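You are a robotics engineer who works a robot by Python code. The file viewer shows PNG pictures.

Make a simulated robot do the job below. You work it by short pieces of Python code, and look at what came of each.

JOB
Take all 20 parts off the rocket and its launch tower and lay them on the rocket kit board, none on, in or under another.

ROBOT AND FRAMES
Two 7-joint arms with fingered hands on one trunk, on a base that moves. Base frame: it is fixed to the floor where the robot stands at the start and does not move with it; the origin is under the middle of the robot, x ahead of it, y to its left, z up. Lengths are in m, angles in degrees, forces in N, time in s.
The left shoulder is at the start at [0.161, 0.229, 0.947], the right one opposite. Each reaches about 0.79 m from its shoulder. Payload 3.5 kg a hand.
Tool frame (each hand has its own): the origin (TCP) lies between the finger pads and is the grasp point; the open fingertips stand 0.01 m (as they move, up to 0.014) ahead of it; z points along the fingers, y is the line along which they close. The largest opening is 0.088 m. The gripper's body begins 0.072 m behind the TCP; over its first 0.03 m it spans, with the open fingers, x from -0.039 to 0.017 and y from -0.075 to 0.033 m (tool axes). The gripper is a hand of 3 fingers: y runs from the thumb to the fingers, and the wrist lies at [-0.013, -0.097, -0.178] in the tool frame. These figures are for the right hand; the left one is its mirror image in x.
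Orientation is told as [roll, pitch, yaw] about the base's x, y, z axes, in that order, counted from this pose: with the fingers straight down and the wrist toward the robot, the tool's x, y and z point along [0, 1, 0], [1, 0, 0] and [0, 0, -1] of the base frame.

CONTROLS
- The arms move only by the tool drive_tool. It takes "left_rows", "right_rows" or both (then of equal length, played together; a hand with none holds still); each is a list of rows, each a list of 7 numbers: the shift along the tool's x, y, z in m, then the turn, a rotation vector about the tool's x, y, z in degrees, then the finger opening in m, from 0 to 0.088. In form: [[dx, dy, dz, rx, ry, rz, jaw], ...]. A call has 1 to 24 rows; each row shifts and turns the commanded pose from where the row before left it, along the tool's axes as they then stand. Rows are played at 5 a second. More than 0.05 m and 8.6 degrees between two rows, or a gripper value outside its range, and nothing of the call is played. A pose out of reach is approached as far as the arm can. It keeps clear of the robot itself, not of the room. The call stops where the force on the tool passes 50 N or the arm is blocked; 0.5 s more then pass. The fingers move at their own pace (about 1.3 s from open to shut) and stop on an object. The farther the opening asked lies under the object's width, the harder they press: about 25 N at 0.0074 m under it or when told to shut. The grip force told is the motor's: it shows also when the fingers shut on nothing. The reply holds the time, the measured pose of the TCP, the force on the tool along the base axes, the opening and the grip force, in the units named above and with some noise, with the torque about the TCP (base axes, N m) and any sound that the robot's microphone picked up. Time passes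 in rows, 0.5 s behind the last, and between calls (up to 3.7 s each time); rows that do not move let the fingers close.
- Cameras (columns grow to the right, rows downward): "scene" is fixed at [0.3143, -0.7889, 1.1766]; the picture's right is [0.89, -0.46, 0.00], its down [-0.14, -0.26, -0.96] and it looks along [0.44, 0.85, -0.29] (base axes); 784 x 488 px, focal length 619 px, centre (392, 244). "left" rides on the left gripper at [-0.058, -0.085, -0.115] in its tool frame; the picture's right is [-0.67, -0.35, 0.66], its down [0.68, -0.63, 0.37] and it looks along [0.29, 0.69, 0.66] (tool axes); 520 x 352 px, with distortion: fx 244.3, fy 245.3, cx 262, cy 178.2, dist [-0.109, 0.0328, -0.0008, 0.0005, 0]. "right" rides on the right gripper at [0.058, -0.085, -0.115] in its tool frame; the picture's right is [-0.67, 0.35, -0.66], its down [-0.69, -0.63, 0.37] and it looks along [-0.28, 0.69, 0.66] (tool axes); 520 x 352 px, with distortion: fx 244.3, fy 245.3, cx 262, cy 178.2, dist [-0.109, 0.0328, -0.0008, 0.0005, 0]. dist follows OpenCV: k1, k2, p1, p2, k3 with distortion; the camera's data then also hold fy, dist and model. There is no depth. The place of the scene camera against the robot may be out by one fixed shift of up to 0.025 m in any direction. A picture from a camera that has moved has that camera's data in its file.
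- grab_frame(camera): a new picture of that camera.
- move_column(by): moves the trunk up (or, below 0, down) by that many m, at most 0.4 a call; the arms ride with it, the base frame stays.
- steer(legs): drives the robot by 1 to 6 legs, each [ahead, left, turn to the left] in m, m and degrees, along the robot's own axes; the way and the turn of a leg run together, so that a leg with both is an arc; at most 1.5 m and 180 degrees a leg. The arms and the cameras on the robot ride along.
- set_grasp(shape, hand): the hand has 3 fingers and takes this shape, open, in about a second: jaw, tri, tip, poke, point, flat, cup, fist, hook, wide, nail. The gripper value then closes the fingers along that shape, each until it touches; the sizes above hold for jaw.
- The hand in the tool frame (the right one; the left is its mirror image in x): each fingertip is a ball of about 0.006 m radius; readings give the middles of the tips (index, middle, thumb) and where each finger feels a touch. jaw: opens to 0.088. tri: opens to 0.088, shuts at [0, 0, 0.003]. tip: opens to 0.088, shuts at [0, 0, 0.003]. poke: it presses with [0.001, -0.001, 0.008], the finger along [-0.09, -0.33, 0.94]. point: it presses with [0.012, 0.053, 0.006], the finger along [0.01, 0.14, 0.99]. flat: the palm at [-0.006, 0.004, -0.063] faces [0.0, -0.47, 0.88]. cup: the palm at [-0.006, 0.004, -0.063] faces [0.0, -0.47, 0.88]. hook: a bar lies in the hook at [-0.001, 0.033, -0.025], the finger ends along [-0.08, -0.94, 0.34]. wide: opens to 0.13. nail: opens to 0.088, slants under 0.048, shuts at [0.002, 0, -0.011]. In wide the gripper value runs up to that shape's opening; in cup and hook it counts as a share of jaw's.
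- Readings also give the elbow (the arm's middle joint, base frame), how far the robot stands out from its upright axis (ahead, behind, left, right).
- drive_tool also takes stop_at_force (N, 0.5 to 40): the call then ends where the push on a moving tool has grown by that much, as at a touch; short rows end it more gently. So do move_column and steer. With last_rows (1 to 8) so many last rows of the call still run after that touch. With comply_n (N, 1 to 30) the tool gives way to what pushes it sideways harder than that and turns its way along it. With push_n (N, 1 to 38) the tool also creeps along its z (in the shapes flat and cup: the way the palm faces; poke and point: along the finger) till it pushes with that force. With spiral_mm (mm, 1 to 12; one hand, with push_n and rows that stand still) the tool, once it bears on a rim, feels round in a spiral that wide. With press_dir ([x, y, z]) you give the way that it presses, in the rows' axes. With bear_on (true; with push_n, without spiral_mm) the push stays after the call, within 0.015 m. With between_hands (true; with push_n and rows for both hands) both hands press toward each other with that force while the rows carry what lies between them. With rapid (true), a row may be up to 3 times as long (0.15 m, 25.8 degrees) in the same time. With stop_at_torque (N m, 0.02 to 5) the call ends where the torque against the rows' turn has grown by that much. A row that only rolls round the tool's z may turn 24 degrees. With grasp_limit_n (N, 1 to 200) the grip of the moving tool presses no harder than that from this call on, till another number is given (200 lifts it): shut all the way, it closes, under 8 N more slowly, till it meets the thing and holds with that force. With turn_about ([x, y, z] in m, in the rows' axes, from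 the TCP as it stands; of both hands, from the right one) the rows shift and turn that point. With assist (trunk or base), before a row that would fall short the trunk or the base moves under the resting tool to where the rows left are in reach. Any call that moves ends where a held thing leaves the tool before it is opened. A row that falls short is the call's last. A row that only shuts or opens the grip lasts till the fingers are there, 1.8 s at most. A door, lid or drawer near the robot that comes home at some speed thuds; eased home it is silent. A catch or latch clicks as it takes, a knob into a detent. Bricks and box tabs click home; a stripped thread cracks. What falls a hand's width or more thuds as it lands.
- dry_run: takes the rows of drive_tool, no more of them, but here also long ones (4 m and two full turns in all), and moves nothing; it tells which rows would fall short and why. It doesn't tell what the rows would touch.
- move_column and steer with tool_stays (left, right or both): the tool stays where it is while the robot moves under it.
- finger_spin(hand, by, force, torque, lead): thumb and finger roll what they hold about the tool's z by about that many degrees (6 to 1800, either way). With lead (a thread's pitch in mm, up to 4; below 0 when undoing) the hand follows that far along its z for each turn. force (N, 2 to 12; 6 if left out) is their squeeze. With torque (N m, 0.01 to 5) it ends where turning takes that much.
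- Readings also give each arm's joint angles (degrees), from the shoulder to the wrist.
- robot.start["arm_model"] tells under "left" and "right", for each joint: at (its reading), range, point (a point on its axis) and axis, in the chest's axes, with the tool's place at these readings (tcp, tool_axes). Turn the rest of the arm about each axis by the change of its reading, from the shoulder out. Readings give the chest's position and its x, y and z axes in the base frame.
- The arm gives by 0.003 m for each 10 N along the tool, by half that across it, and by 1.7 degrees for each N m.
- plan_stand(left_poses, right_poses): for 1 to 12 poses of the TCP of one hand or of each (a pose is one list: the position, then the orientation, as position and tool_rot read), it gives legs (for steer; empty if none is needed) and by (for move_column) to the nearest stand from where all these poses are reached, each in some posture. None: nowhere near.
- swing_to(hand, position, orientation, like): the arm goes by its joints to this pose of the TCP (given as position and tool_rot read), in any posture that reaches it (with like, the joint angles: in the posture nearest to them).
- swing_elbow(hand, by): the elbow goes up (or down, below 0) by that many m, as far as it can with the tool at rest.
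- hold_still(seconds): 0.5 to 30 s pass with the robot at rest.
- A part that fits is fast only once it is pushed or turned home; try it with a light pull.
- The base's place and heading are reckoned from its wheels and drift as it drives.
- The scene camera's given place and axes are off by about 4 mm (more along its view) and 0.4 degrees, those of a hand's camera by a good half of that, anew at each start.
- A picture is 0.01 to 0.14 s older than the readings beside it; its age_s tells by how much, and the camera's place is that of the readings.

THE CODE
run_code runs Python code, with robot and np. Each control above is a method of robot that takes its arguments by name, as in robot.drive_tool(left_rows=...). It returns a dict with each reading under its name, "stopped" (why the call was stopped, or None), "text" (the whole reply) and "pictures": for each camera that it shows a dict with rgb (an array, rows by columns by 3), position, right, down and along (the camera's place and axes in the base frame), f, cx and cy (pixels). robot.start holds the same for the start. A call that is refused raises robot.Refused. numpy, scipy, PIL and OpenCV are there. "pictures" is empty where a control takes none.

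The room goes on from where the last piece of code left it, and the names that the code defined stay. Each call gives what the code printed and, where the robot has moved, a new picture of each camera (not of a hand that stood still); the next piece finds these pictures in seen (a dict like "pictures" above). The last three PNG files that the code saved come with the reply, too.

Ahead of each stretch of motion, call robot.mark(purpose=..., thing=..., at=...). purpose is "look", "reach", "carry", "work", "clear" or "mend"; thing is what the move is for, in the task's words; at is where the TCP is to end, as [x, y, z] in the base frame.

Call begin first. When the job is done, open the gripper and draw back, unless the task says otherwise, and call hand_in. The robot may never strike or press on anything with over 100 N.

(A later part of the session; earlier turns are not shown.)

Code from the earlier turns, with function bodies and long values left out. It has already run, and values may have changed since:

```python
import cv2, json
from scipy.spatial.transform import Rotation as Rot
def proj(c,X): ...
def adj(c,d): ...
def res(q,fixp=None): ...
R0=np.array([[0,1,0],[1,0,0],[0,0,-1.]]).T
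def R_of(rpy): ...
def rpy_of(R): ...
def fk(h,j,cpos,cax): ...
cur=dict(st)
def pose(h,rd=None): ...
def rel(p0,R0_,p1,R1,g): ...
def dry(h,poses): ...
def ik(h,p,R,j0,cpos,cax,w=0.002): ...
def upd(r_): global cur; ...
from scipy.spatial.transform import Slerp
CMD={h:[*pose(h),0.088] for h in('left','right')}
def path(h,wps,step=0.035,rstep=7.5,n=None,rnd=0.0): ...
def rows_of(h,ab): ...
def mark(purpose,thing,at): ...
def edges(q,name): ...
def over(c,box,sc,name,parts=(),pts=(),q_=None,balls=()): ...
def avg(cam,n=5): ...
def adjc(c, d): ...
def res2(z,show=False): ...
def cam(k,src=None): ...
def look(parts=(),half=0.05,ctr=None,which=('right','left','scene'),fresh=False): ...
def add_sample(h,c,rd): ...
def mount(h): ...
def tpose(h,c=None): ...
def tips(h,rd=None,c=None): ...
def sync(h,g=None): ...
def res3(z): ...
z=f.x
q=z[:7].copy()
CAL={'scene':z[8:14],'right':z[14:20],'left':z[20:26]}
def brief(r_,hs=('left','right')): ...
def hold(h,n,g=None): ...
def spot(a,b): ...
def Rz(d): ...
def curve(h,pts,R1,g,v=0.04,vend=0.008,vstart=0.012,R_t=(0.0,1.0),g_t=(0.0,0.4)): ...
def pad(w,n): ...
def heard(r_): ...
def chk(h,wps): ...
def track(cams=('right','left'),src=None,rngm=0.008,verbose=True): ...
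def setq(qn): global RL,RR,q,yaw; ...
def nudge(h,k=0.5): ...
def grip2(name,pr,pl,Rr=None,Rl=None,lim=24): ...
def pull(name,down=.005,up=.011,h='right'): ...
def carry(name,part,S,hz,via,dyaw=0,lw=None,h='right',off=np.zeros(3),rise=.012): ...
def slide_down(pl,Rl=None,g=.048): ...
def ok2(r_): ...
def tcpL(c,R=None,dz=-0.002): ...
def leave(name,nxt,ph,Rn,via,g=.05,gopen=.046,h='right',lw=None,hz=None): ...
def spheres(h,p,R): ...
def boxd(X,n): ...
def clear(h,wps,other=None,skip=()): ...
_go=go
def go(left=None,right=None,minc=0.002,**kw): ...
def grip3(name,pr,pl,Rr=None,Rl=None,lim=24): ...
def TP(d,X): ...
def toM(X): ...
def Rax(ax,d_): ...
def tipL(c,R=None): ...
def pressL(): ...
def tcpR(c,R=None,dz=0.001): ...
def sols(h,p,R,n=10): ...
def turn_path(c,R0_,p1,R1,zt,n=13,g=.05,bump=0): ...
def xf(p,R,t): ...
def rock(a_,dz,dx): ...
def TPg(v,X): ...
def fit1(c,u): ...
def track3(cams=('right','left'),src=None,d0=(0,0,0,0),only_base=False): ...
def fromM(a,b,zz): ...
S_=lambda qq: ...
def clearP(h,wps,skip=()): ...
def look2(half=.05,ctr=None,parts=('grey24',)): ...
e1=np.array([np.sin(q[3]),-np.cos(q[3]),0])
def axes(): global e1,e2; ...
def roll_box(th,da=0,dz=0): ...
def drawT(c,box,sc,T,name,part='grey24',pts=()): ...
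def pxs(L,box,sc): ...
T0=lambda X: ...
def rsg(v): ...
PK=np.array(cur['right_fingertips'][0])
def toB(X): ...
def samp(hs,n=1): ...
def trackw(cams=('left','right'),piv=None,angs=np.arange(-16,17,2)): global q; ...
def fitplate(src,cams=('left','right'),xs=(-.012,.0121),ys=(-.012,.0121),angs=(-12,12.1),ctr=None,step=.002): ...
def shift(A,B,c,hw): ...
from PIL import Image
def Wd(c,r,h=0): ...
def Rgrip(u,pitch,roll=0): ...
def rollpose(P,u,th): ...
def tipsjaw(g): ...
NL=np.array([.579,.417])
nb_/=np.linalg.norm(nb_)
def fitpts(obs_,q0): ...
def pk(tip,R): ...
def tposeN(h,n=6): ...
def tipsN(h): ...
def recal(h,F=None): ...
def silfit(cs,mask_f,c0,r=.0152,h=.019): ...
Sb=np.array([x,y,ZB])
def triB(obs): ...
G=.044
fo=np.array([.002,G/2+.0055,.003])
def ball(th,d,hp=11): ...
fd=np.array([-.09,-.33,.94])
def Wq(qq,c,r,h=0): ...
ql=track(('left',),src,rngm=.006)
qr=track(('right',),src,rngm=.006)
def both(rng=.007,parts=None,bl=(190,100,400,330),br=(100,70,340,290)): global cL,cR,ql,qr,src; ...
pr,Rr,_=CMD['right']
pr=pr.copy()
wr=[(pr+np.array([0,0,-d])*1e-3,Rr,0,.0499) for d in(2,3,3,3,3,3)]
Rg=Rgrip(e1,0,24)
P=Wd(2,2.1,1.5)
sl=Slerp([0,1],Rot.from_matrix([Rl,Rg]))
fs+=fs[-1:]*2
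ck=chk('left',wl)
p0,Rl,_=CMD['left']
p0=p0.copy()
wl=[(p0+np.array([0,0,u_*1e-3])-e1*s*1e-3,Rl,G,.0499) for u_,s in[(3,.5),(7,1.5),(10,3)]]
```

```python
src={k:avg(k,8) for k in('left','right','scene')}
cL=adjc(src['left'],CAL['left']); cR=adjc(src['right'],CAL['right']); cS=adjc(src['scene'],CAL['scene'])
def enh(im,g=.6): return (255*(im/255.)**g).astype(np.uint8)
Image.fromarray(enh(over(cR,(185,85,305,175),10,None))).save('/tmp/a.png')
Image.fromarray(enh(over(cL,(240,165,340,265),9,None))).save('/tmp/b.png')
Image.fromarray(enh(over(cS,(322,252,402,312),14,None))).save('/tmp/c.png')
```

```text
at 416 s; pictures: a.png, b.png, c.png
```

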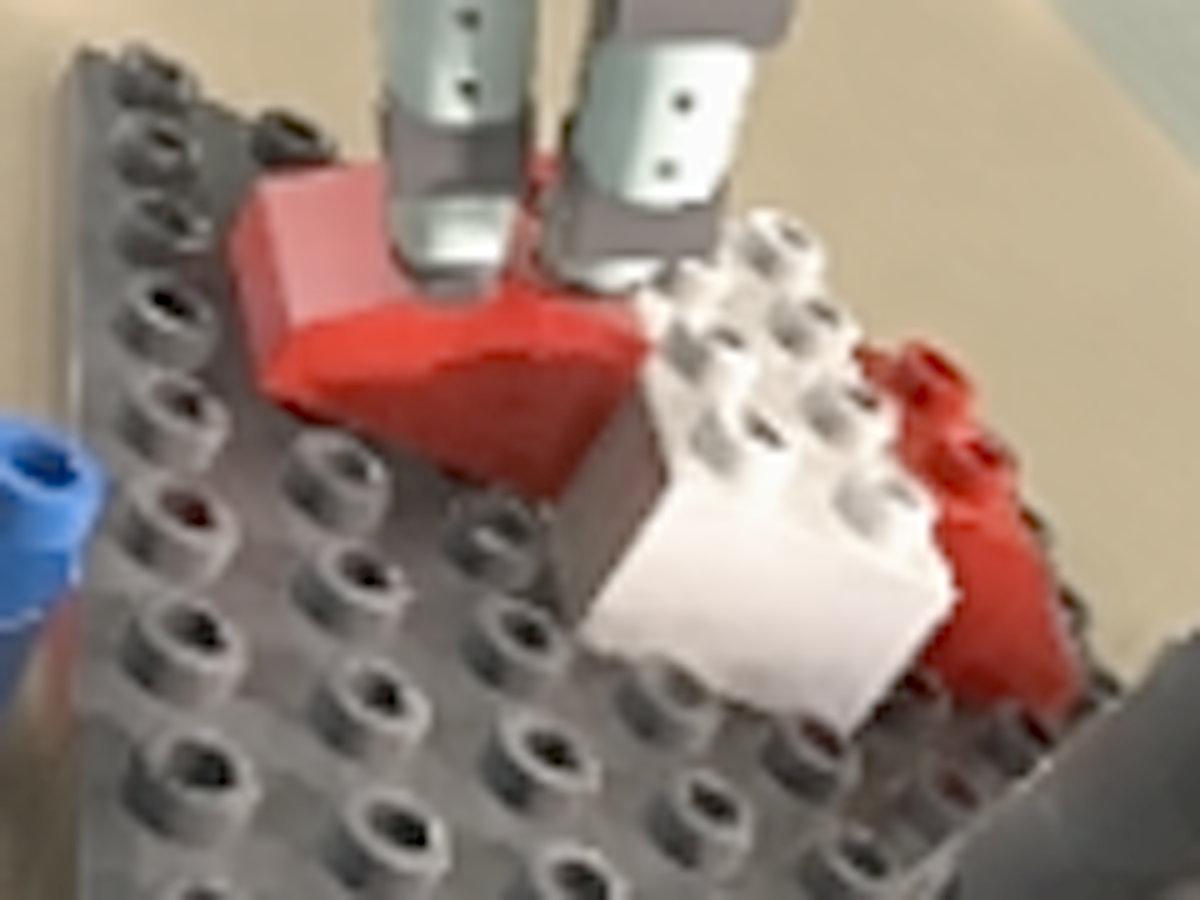

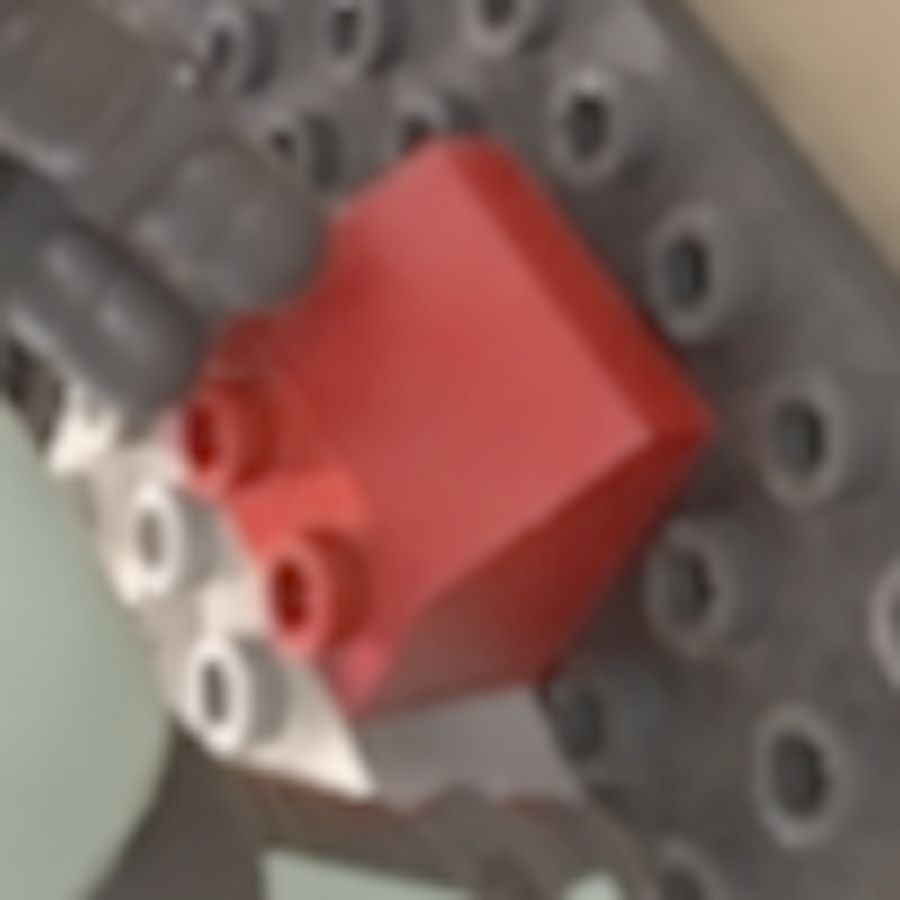

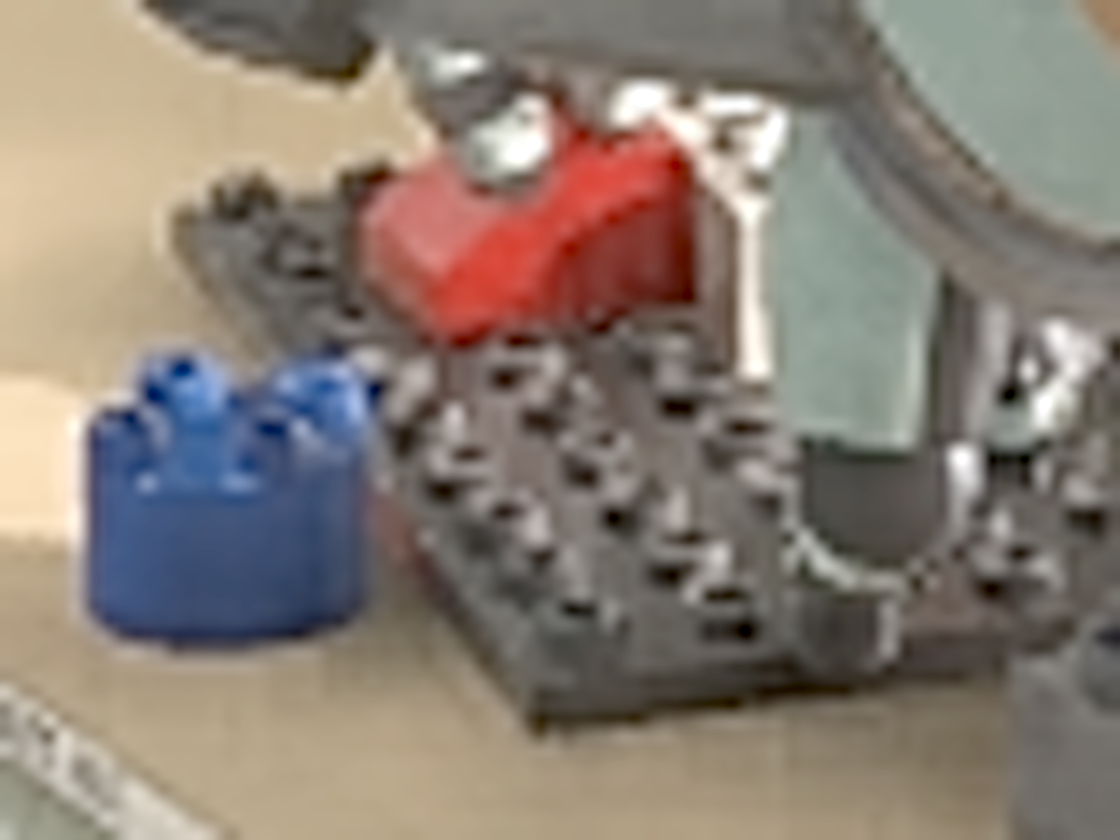

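```python
oL=np.array([240,165]); oR=np.array([185,85])
for n,a,b in[('lip right',(437,142),(294,332)),('bottom right',(492,142),(265,388)),('lip left',(650,432),(262,182)),('bottom left',(712,428),(230,240))]:
    print(n,triB([(cL,ql,a,9,oL),(cR,qr,b,10,oR)]))
def slopewire(qq,near=True):
    r0,r1,r2=(1,2,3) if near else (7,6,5); pr_=[(r0,0),(r0,5),(r1,19.1),(r2,19.1),(r2,0),(r0,0)]; L=[]
    for c in(2,4): L.append(np.array([Wq(qq,c,r,h) for r,h in pr_]))
    for r,h in pr_[:5]: L.append(np.array([Wq(qq,2,r,h),Wq(qq,4,r,h)]))
    return L
def drawL(c,box,sc,Ls,name):
    im=enh(over(c,box,sc,None))
    for e in Ls: cv2.polylines(im,[np.round(((proj(c,e)-box[:2]+.5)*sc-.5)*16).astype(np.int32)],False,(0,255,255),1,cv2.LINE_AA,4)
    Image.fromarray(im).save(name)
drawL(cR,(185,85,305,175),10,slopewire(qr)+slopewire(qr,False)+list(edges(qr,'white24')),'/tmp/a.png')
drawL(cL,(240,165,340,265),9,slopewire(ql)+list(edges(ql,'white24')),'/tmp/b.png')
```

```text
lip right (array([ 3.99,  1.07, 10.52]), np.float64(0.1))
bottom right (array([4.02, 1.07, 4.76]), np.float64(0.0))
lip left (array([2.02, 1.05, 7.67]), np.float64(0.5))
bottom left (array([2.04, 1.06, 1.27]), np.float64(0.1))
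at 416 s; pictures: a.png, b.png
```

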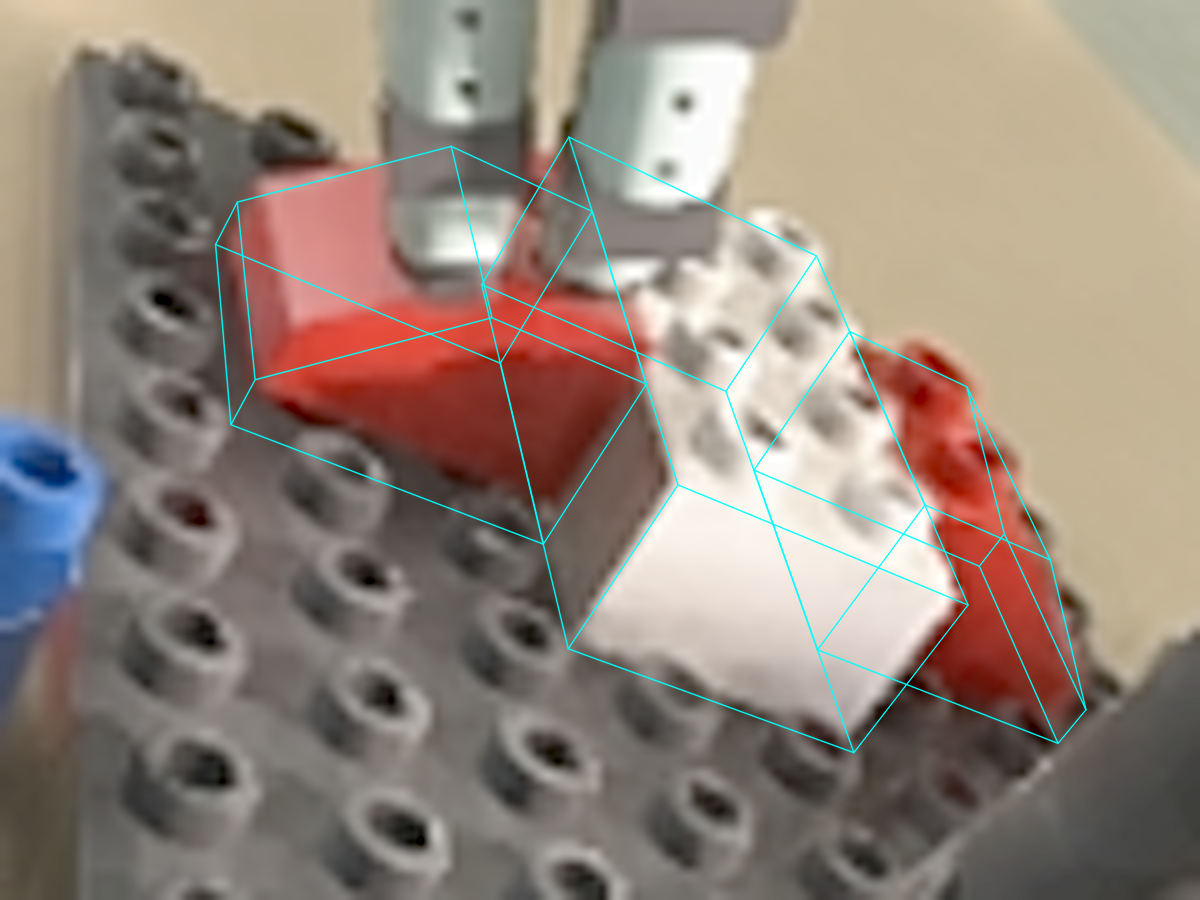

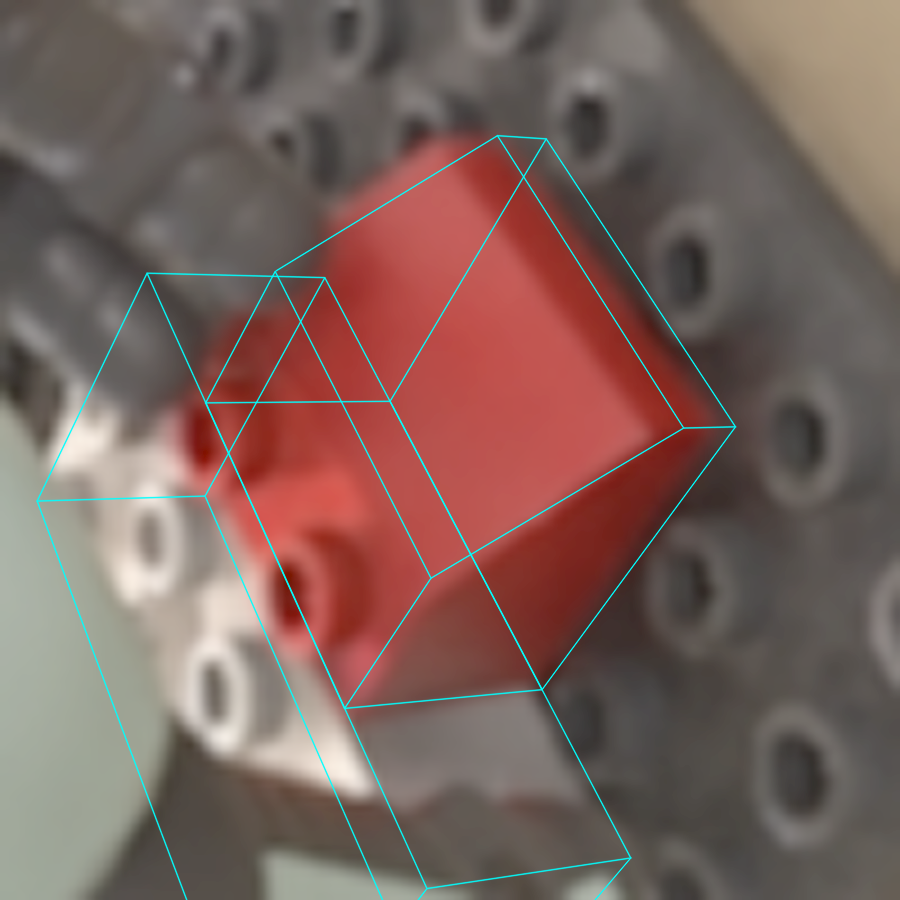

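```python
cpos=np.array(cur['chest position']); cax=cur['chest axes']
PKs={'right':PK,'left':PK*[-1,1,1]}; FD={'right':fd,'left':fd*[-1,1,1]}
def Rpk(yaw,roll,pitch): return Rz(yaw)@Rax([1,0,0],roll)@Rax([0,1,0],pitch)@R0
def pkh(h,tip,R): return np.array(tip)-R@PKs[h]
qt=z[:7].copy(); qt[0]+=.008; qt[1]+=.004
def seq(h,R1,tipsl):
    p0,Ra,_=CMD[h]; sl=Slerp([0,1],Rot.from_matrix([Ra,R1])); t0=p0+Ra@PKs[h]
    w=[(pkh(h,t0+(tipsl[0]-t0)*t+[0,0,.02*np.sin(np.pi*t)],sl(t).as_matrix()),sl(t).as_matrix(),0) for t in(.2,.4,.6,.8)]
    return w+[(pkh(h,t,R1),R1,0) for t in tipsl]
TR=[Wd(6,2,4),Wq(qt,6,2,4),Wq(qt,4.3,2.3,12),Wq(qt,-1.2,1,6),Wq(qt,6,6,4),Wq(qt,4.3,5.7,12),Wq(qt,-1.2,7,6)]
TL=[Wd(1,1,4),Wq(qt,1,1,4),Wq(qt,1.7,2.3,12),Wq(qt,-3.8,1,6),Wq(qt,1.7,5.7,12),Wq(qt,-3.8,7,6)]
for yw in(7,14,20):
  for rl in(40,48):
    for pt in(0,-10,-19):
        R1=Rpk(yw,rl,pt); print('R',yw,rl,pt,np.round(R1@fd,2),chk('right',seq('right',R1,TR)))
for yw in(7,15):
  for rl in(-45,-52):
    for pt in(-10,-19):
        R1=Rpk(yw,rl,pt); print('L',yw,rl,pt,np.round(R1@FD['left'],2),chk('left',seq('left',R1,TL)))
```

```text
R 7 40 0 [-0.39  0.49 -0.78] [30, 23, 15, 7, 0, 3, 0, '!', 17, 12, 9]
R 7 40 -10 [-0.23  0.54 -0.81] [25, 14, 3, '!', '!', '!', '!', '!', '!', '!', '!']
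R 7 40 -19 [-0.08  0.57 -0.82] [22, 8, '!', '!', '!', '!', '!', '!', '!', '!', '!']
R 7 48 0 [-0.41  0.59 -0.7 ] [32, 28, 21, 14, 7, 11, 7, '!', 26, 19, 13]
R 7 48 -10 [-0.24  0.65 -0.72] [28, 19, 9, 0, '!', '!', '!', '!', 2, '!', '!']
R 7 48 -19 [-0.09  0.67 -0.73] [24, 12, 1, '!', '!', '!', '!', '!', '!', '!', '!']
R 14 40 0 [-0.45  0.44 -0.78] [33, 29, 24, 18, 13, 16, 13, '!', 36, 29, 28]
R 14 40 -10 [-0.29  0.51 -0.81] [28, 20, 11, 2, '!', '!', '!', '!', 8, 2, '!']
R 14 40 -19 [-0.14  0.55 -0.82] [25, 14, 2, '!', '!', '!', '!', '!', '!', '!', '!']
R 14 48 0 [-0.47  0.54 -0.7 ] [36, 34, 31, 27, 22, 27, 23, 5, 54, 42, 39]
R 14 48 -10 [-0.32  0.61 -0.72] [31, 25, 18, 10, 3, 7, 3, '!', 19, 12, 4]
R 14 48 -19 [-0.17  0.66 -0.73] [27, 18, 9, 0, '!', 0, '!', '!', 3, 0, '!']
R 20 40 0 [-0.49  0.39 -0.78] [35, 34, 32, 29, 26, 30, 27, 10, 31, 50, 41]
R 20 40 -10 [-0.34  0.47 -0.81] [31, 25, 18, 11, 4, 9, 5, '!', 22, 16, 10]
R 20 40 -19 [-0.2   0.53 -0.82] [27, 18, 9, 0, '!', 0, '!', '!', 5, 0, '!']
R 20 48 0 [-0.53  0.49 -0.7 ] [38, 41, 42, 41, 40, 47, 40, 18, 6, 18, 20]
R 20 48 -10 [-0.38  0.57 -0.72] [34, 30, 26, 20, 15, 20, 15, 0, 38, 29, 22]
R 20 48 -19 [-0.24  0.64 -0.73] [30, 23, 16, 9, 2, 7, 2, '!', 17, 10, 1]
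L 7 -45 -10 [-0.08 -0.65 -0.76] [38, 36, 33, 32, 31, 28, 31, 26, 41, 44]
L 7 -45 -19 [ 0.07 -0.64 -0.77] [37, 34, 32, 30, 30, 27, 30, 25, 40, 42]
L 7 -52 -10 [-0.07 -0.73 -0.68] [39, 37, 35, 34, 33, 30, 33, 29, 43, 47]
L 7 -52 -19 [ 0.08 -0.72 -0.68] [38, 36, 34, 32, 32, 29, 32, 27, 41, 44]
L 15 -45 -10 [ 0.01 -0.65 -0.76] [37, 34, 31, 29, 29, 26, 29, 23, 39, 41]
L 15 -45 -19 [ 0.16 -0.62 -0.77] [36, 32, 30, 28, 29, 27, 29, 23, 39, 39]
L 15 -52 -10 [ 0.03 -0.74 -0.68] [38, 35, 33, 32, 31, 28, 31, 26, 40, 43]
L 15 -52 -19 [ 0.18 -0.71 -0.68] [37, 34, 32, 30, 31, 28, 31, 25, 38, 41]
at 416 s; pictures: none, as the robot has not moved
```

```python
RHr=Rpk(17,47,0); RHl=Rpk(8,-50,-17)
CMD['left'][0]=tposeN('left')[0]
p0,Ra,_=CMD['left']; slL=Slerp([0,1],Rot.from_matrix([Ra,RHl])); print(np.degrees(Rot.from_matrix(Ra.T@RHl).magnitude()))
pm=Wd(1,1.2,52)
wl=curve('left',[p0+[0,0,.012],(p0+pm)/2+[0,0,.008],pm],slL(.55).as_matrix(),G,v=.02,R_t=(.05,1))
pr,Rr,_=CMD['right']; t0=pr+Rr@PK; slR=Slerp([0,1],Rot.from_matrix([Rr,RHr])); tc=Wq(qr,6.1,2,13); wr=[]
n=len(wl)
for i in range(n):
    t=np.clip((i-.5)/(n-1.5),0,1); s=t*t*(3-2*t); R1=slR(t).as_matrix(); tp=t0+(tc-t0)*s; tp[2]=tc[2]+(-.006 if i==0 else .004*np.sin(np.pi*t)); wr.append((pk(tp,R1),R1,0,.0499))
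ck=chk('left',wl),chk('right',wr); print(ck,clear('left',wl,wr),clear('right',wr,wl),clearP('right',wr),clearP('left',wl)); assert '!' not in ck[0]+ck[1]
mark('mend','base plate, back to its place',pm)
r_=_go(left=wl,right=wr,rstep=8.5)
r_=upd(robot.set_grasp(shape='poke',hand='left')); brief(r_); print(r_['left_fingertips'])
both(rng=.007,bl=(130,60,430,330),br=(60,90,330,300))
```

```text
125.72951627899687
([40, 40, 39, 38, 37, 36, 35, 33, 32, 31], [35, 36, 37, 38, 37, 36, 34, 32, 30, 29]) ((np.float64(0.045), 'rednear', 7, 0), (np.float64(0.076), 'hand', [7, 7], 0)) ((np.float64(0.026), 'base', 7, 9), (np.float64(0.076), 'hand', [7, 7], 0)) (np.float64(0.022), 'grey24', 2, 9) (np.float64(0.061), 'blueround', 7, 0)
t 418.7 stopped: None []
  l [0.6978 0.1186 0.8685] [-14.6 -27.2 -33.9] F [0.2, 0.3, -0.3] M [-0.01, -0.01, 0.01] gap 0.0447 grip 0.1 err [-0.8 -0.7  0.1]
  r [0.6959 0.0271 0.8298] [47.  -0.1 17.1] F [0.1, 0.1, 0.3] M [0.0, 0.0, 0.0] gap 0.0001 grip 0.1 err [-1.6 -2.1 -0.1]
t 420.3 stopped: None []
  l [0.6977 0.1185 0.8685] [-14.6 -27.2 -33.9] F [-1.1, -0.4, -0.5] M [0.01, 0.0, 0.0] gap 0.0003 grip 0.1 err [-0.9 -0.7  0.1]
  r [0.6958 0.0269 0.8298] [47.  -0.1 17.1] F [-0.5, 0.6, -0.4] M [-0.01, -0.01, 0.0] gap 0.0001 grip 0.1 err [-1.7 -2.3 -0.1]
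[[-0.001, 0.0018, 0.0029], [0.0066, -0.003, -0.0351], [-0.0101, 0.0022, -0.0309]]
track ('right',) [-0.9  1.7] -0.3 score 14.4 at0 6.2
R tips [[6.36, 2.04, 12.6], [8.61, 2.87, 34.6], [7.91, 2.51, 40.7]]
track ('left',) [-0.3 -0. ] 0.37 score 20.8 at0 20.3
L tips [[1.2, 1.31, 50.7], [-0.32, 0.6, 79.5], [0.79, 0.4, 82.0]] drift [10.5 21. ] -16.1
at 420 s; pictures: scene, right, left, b.png, a.png
```

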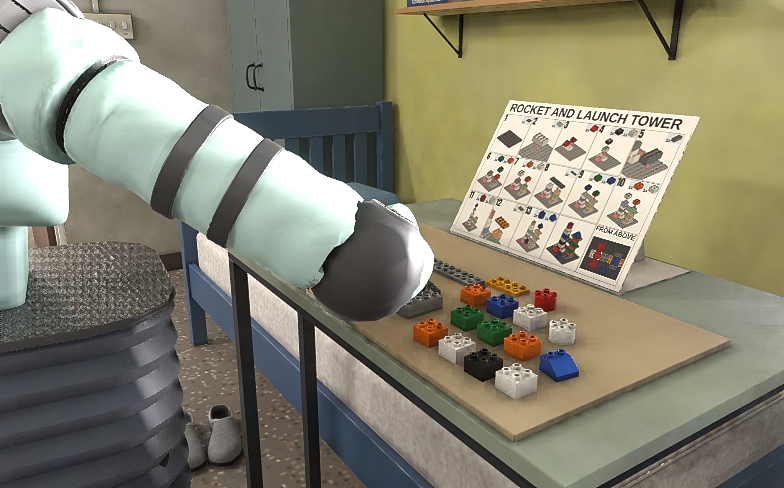

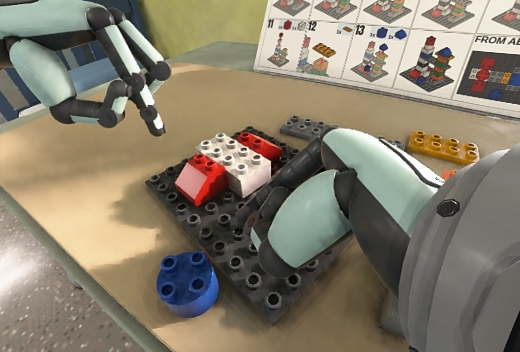

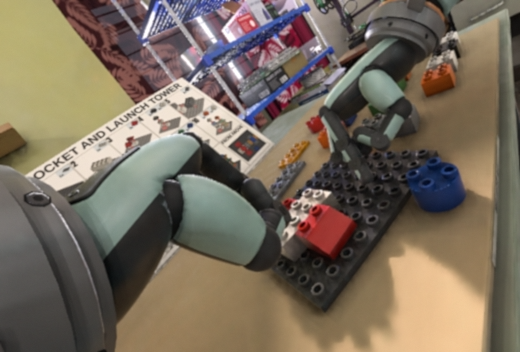

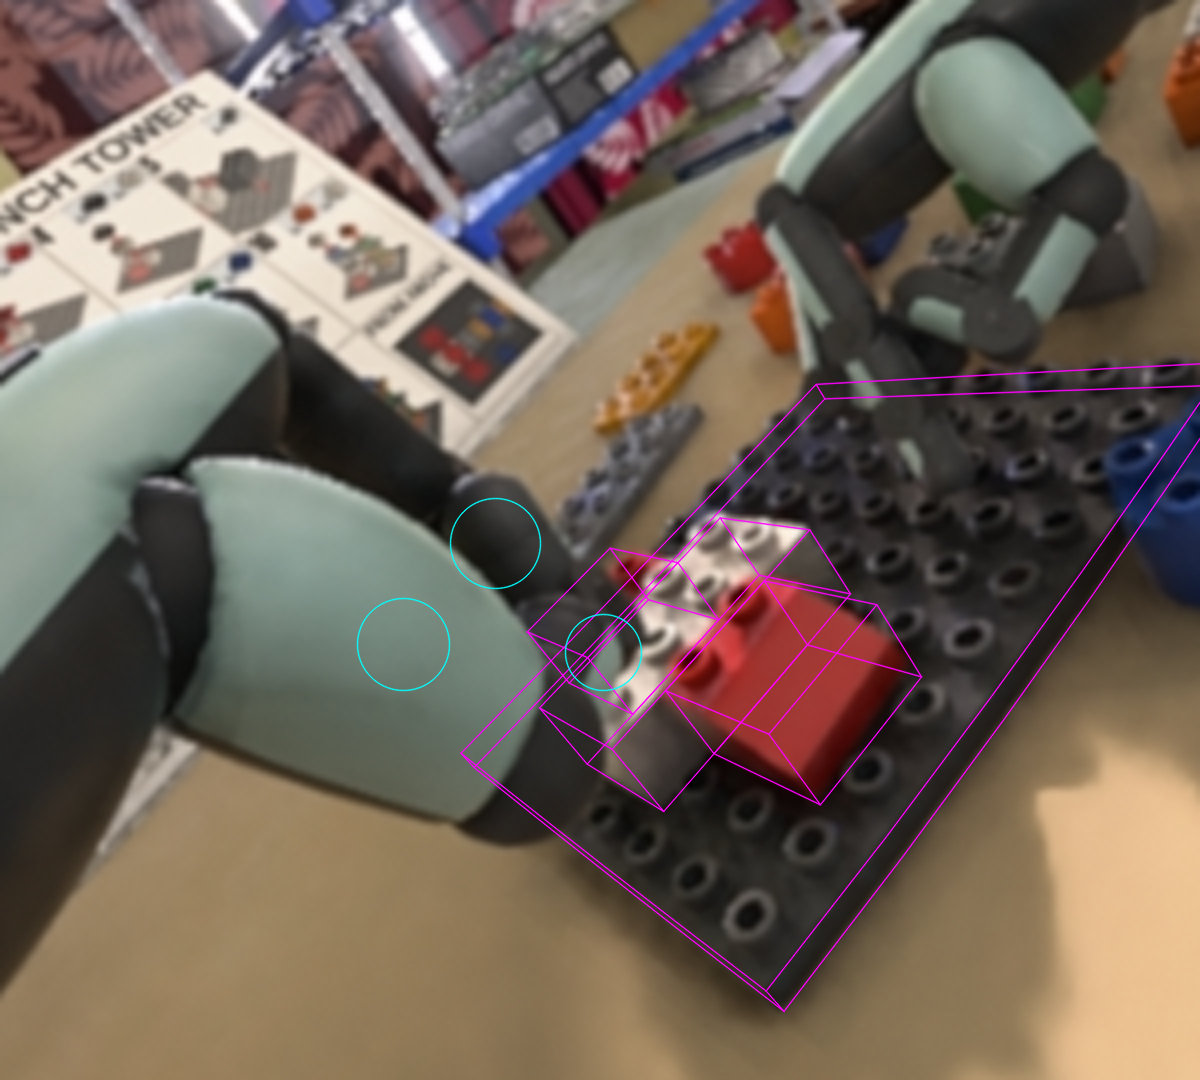

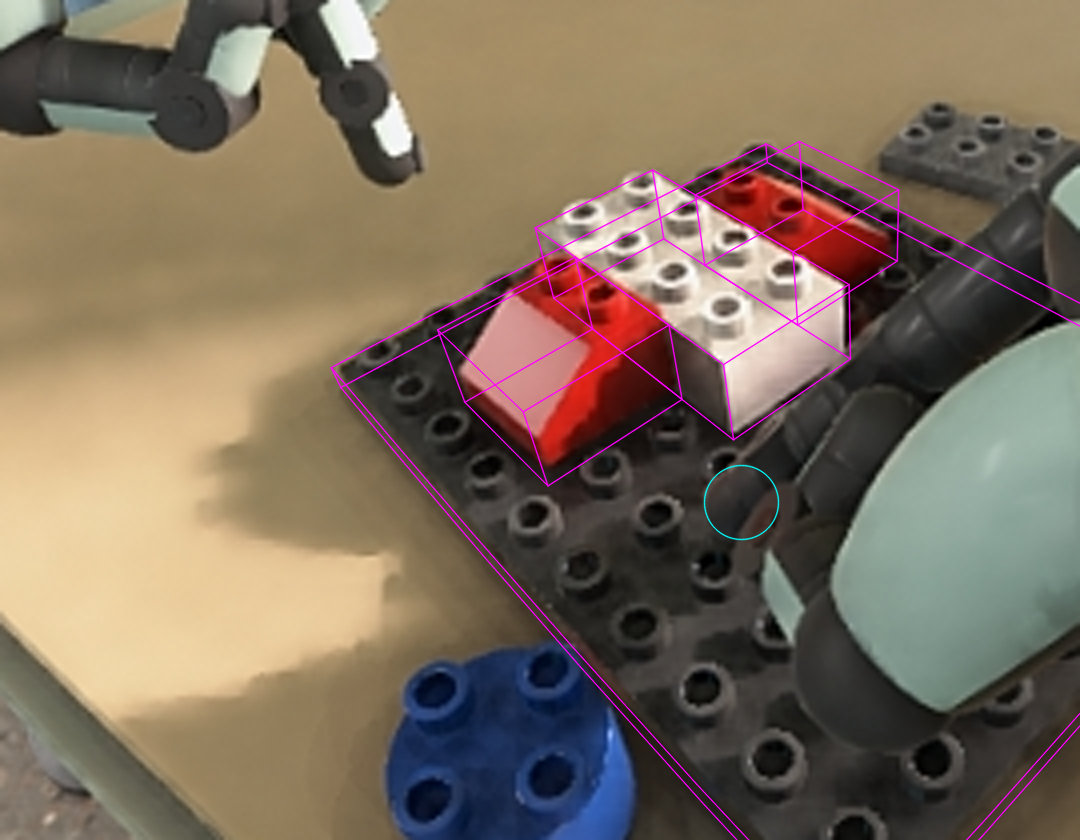

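```python
CMD['left'][2]=0; CMD['left'][0]=tposeN('left')[0]; CMD['right'][0]=tposeN('right')[0]
s,x,y=silfit([cR,cL],lambda I:(I[...,2]>I[...,0]+25),Sb); print('round',x,y,(np.array([x,y])-NL)@nb_)
def tipC(h): return CMD[h][0]+CMD[h][1]@PKs[h]
Ra=CMD['left'][1]; slL=Slerp([0,1],Rot.from_matrix([Ra,RHl])); t0=tipC('left'); t1=Wq(ql,.98,1,0); wl=[]
for t,h in[(.14,48),(.29,43),(.44,37),(.59,31),(.74,25),(.88,19),(1,14),(1,9),(1,5)]:
    R1=slL(t).as_matrix(); tp=t0+(t1-t0)*t; tp[2]=t1[2]+h*1e-3; wl.append((pkh('left',tp,R1),R1,0,.0499))
t0=tipC('right'); t1=Wq(qr,6,2,0); wr=[]
for t,h in[(.1,13),(.25,13),(.45,13),(.65,13),(.85,12),(1,11),(1,9),(1,7),(1,5)]:
    tp=t0+(t1-t0)*t; tp[2]=t1[2]+h*1e-3; wr.append((pkh('right',tp,RHr),RHr,0,.0499))
ck=chk('left',wl),chk('right',wr); print(ck,clear('left',wl,wr),clear('right',wr,wl),clearP('right',wr),clearP('left',wl)); assert '!' not in ck[0]+ck[1]
mark('mend','base plate, back to its place',wl[-1][0])
r_=_go(left=wl,right=wr,rstep=8.5)
both(rng=.006,bl=(180,100,430,330),br=(60,90,330,300))
```

```text
round 0.645664520904198 0.03063227744699494 0.030172901830651036
([31, 30, 30, 30, 30, 30, 30, 30, 31], [28, 28, 28, 28, 28, 28, 28, 28, 28]) ((np.float64(0.024), 'board', 2, 8), (np.float64(0.123), 'hand', [7, 7], 0)) ((np.float64(0.018), 'base', 7, 8), (np.float64(0.123), 'hand', [7, 7], 0)) (np.float64(0.016), 'grey24', 2, 8) (np.float64(0.111), 'blueround', 2, 8)
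t 423.1 stopped: None []
  l [0.6948 0.1214 0.8238] [-51.1 -10.8  20.9] F [-0.1, 0.2, 0.3] M [0.0, -0.02, -0.01] gap 0.0003 grip 0.1 err [ 1.3 -1.7  2.3]
  r [0.6965 0.0336 0.8229] [47.1 -0.1 17.1] F [1.2, -0.5, 2.9] M [0.06, -0.05, -0.06] gap 0.0001 grip 0.0 err [-0.2  0.9  1. ]
track ('right',) [-0.2  1.6] 0.15 score 16.9 at0 9.5
R tips [[6.03, 2.05, 5.7], [8.28, 2.87, 27.6], [7.59, 2.52, 33.8]]
track ('left',) [-0.8  0.8] 0.01 score 18.8 at0 14.4
L tips [[1.08, 1.15, 6.2], [-0.82, -0.39, 26.6], [-0.14, -0.14, 31.9]] drift [ 9.7 21.7] -16.1
at 423 s; pictures: scene, right, left, b.png, a.png
```

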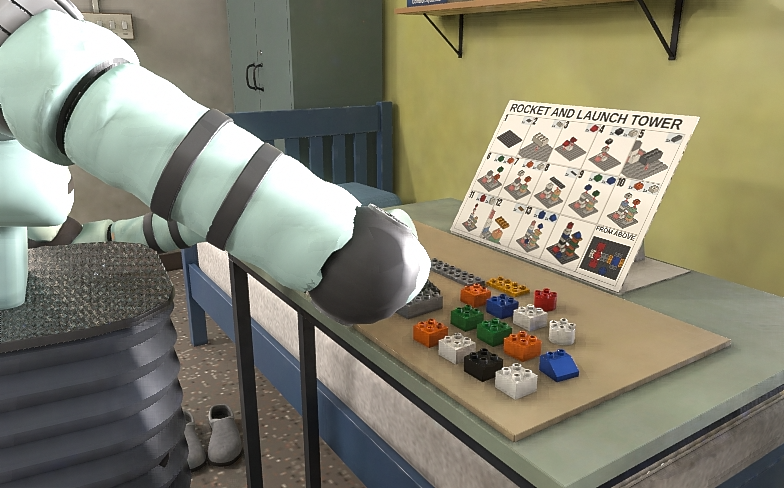

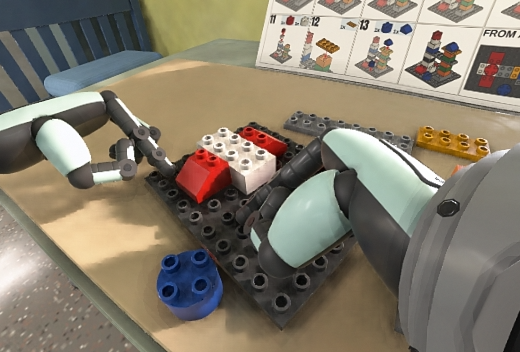

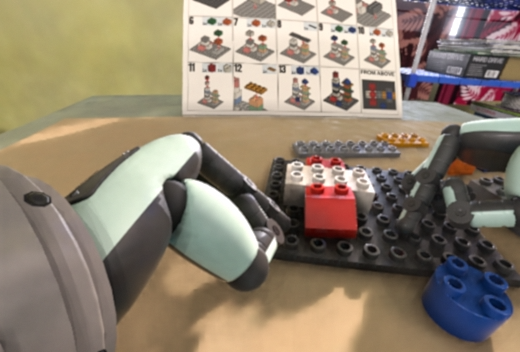

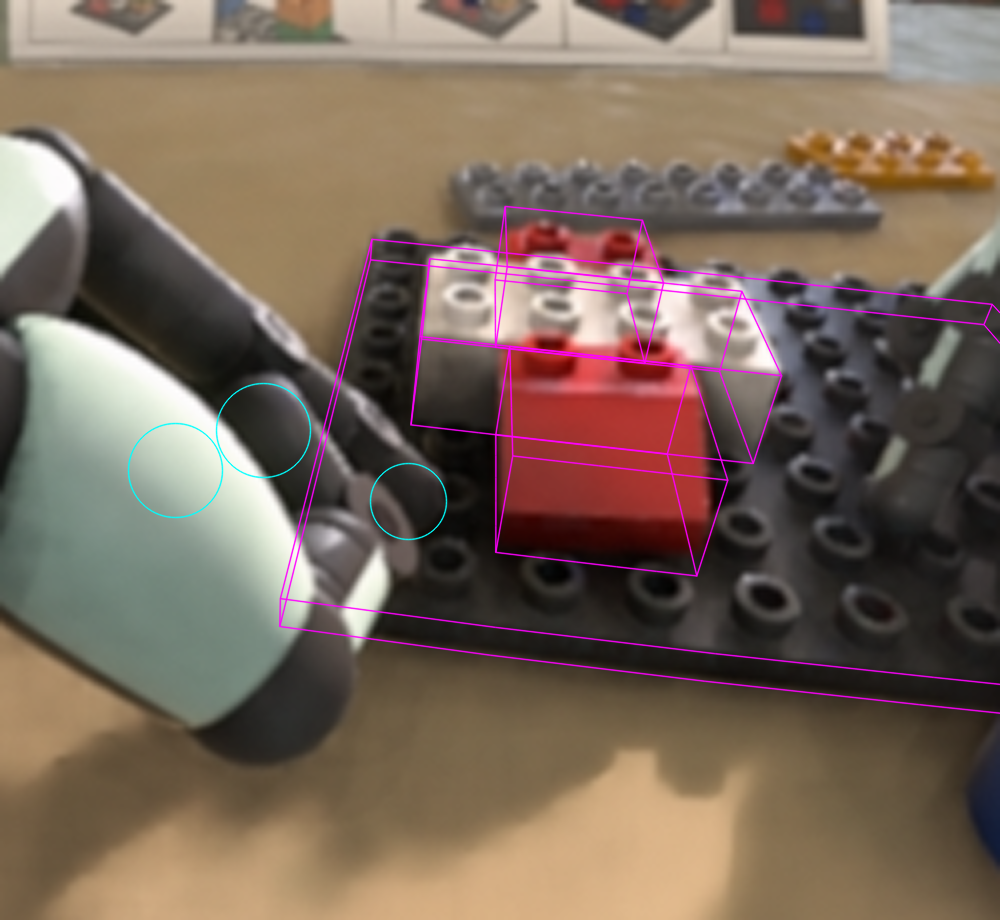

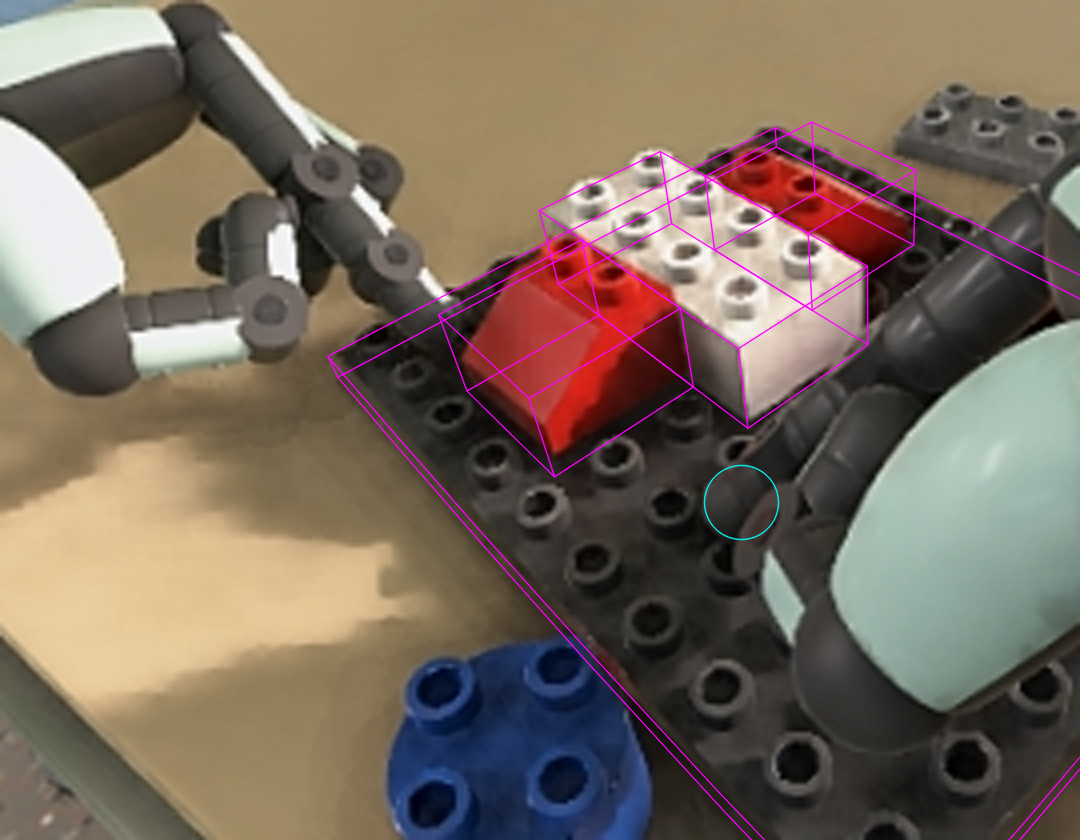

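```python
qt=z[:7].copy(); qt[0]+=.012; qt[1]+=.003
dth=np.degrees(qt[3]-q[3]); c0=q[:3].copy(); dv=qt[:3]-c0
Ws={}
for h,dz in(('left',-.002),('right',.0005)):
    t0=tipC(h); R1=CMD[h][1]; tend=c0+dv+Rz(dth)@(t0-c0); d=(tend-t0)/np.linalg.norm(tend-t0); print(h,((tend-t0)*1e3).round(1))
    Ws[h]=[(pkh(h,c0+dv*t+Rz(dth*t)@(t0-c0)+d*.004*min(1,t*4)+[0,0,dz],R1),R1,0,.0499) for t in(0.02,.15,.35,.58,.8,.94,1)]
ck=chk('left',Ws['left']),chk('right',Ws['right']); print(ck,clearP('right',Ws['right'])); assert '!' not in ck[0]+ck[1]
mark('mend','base plate, back to its place',Ws['left'][-1][0])
r_=_go(**Ws)
setq(qt); axes(); src={k:avg(k,3) for k in('left','right')}
qq=fitplate(src,xs=(-.008,.0081),ys=(-.008,.0081),angs=(-7.5,6.1)); ql=qq.copy(); qr=qq.copy()
both(rng=.004,bl=(180,100,430,330),br=(60,90,330,300))
```

```text
left [-15.5 -31.5   0. ]
right [  7.7 -27.9   0. ]
([31, 31, 30, 30, 30, 29, 29], [29, 30, 32, 34, 36, 37, 37]) (np.float64(0.012), 'grey24', 2, 6)
t 425.4 stopped: None []
  l [0.6775 0.0877 0.8212] [-51.1 -10.7  21. ] F [-3.2, 2.1, 7.0] M [-0.1, -0.09, 0.02] gap 0.0003 grip 0.1 err [ 1.2 -0.3  1.6]
  r [0.7063 0.0025 0.8241] [47.1 -0.  17.1] F [0.3, -0.4, -0.6] M [-0.01, 0.0, -0.01] gap 0.0001 grip 0.0 err [0.7 1.6 1.7]
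[(np.float32(9.3), 0, 6, np.float64(-7.5)), (np.float32(8.7), 0, 4, np.float64(-7.5)), (np.float32(7.9), -2, -8, np.float64(-6.0)), (np.float32(7.6), 0, -6, np.float64(-3.0)), (np.float32(7.4), -8, -8, np.float64(-3.0))]
track ('right',) [ 1.2 -5. ] -2.64 score 14.0 at0 2.7
R tips [[6.8, 2.27, 7.0], [9.12, 2.87, 28.8], [8.4, 2.58, 35.0]]
track ('left',) [ 1.  -1.4] -2.08 score 14.5 at0 6.8
L tips [[2.07, 0.37, 5.0], [0.0, -0.95, 23.9], [0.71, -0.78, 29.2]] drift [13.   7.6] -9.6
at 425 s; pictures: scene, right, left, b.png, a.png
```

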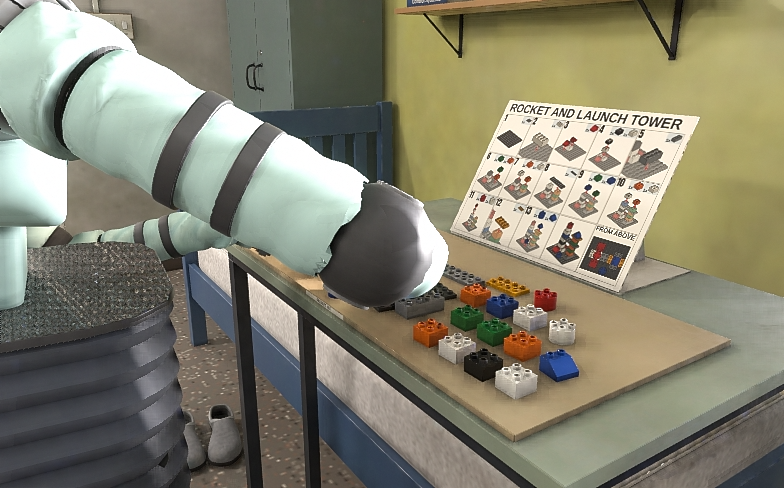

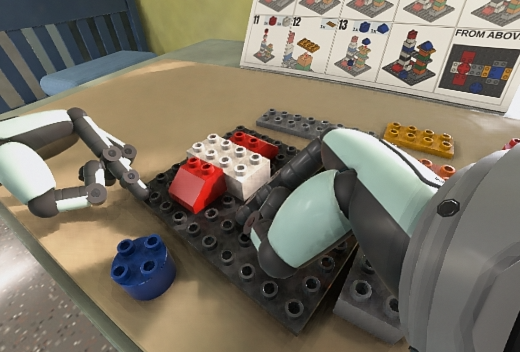

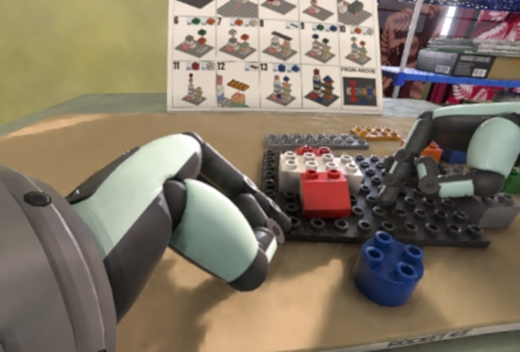

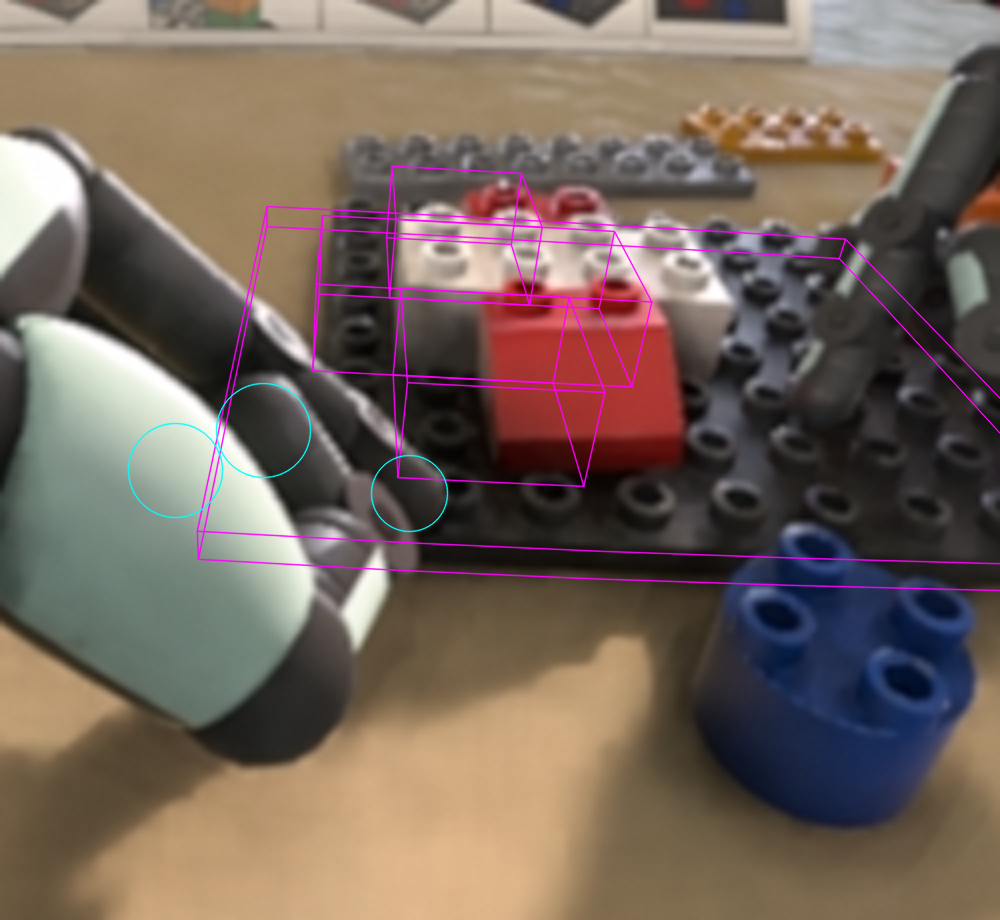

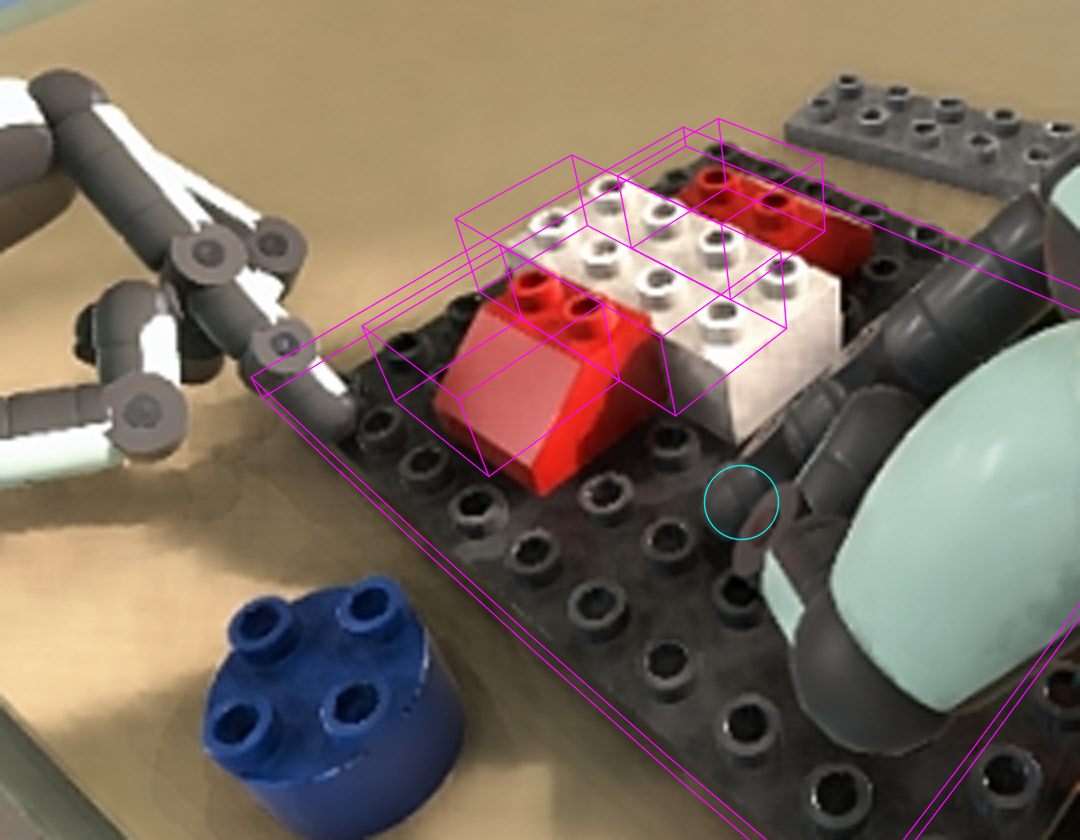

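```python
ql[:3]+=e1*q[4]; qr[:3]+=e1*q[4]
both(rng=.003,bl=(180,100,520,330),br=(100,90,420,352))
for c_,r2 in[(0,0),(10,0),(10,8),(0,8)]: print(c_,r2,Wd(c_,r2).round(4))
```

```text
track ('right',) [-0.2  0.2] 0.02 score 16.8 at0 16.4
R tips [[5.81, 2.28, 7.0], [8.14, 2.87, 28.8], [7.41, 2.59, 35.0]]
track ('left',) [-0. -0.] -0.13 score 17.5 at0 17.4
L tips [[1.08, 0.36, 5.0], [-0.99, -0.97, 23.9], [-0.28, -0.79, 29.2]] drift [12.4 -8.2] -9.7
0 0 [0.674  0.1021 0.8164]
10 0 [ 0.6674 -0.0555  0.8164]
10 8 [ 0.7935 -0.0607  0.8164]
0 8 [0.8001 0.0969 0.8164]
at 425 s; pictures: b.png, a.png
```

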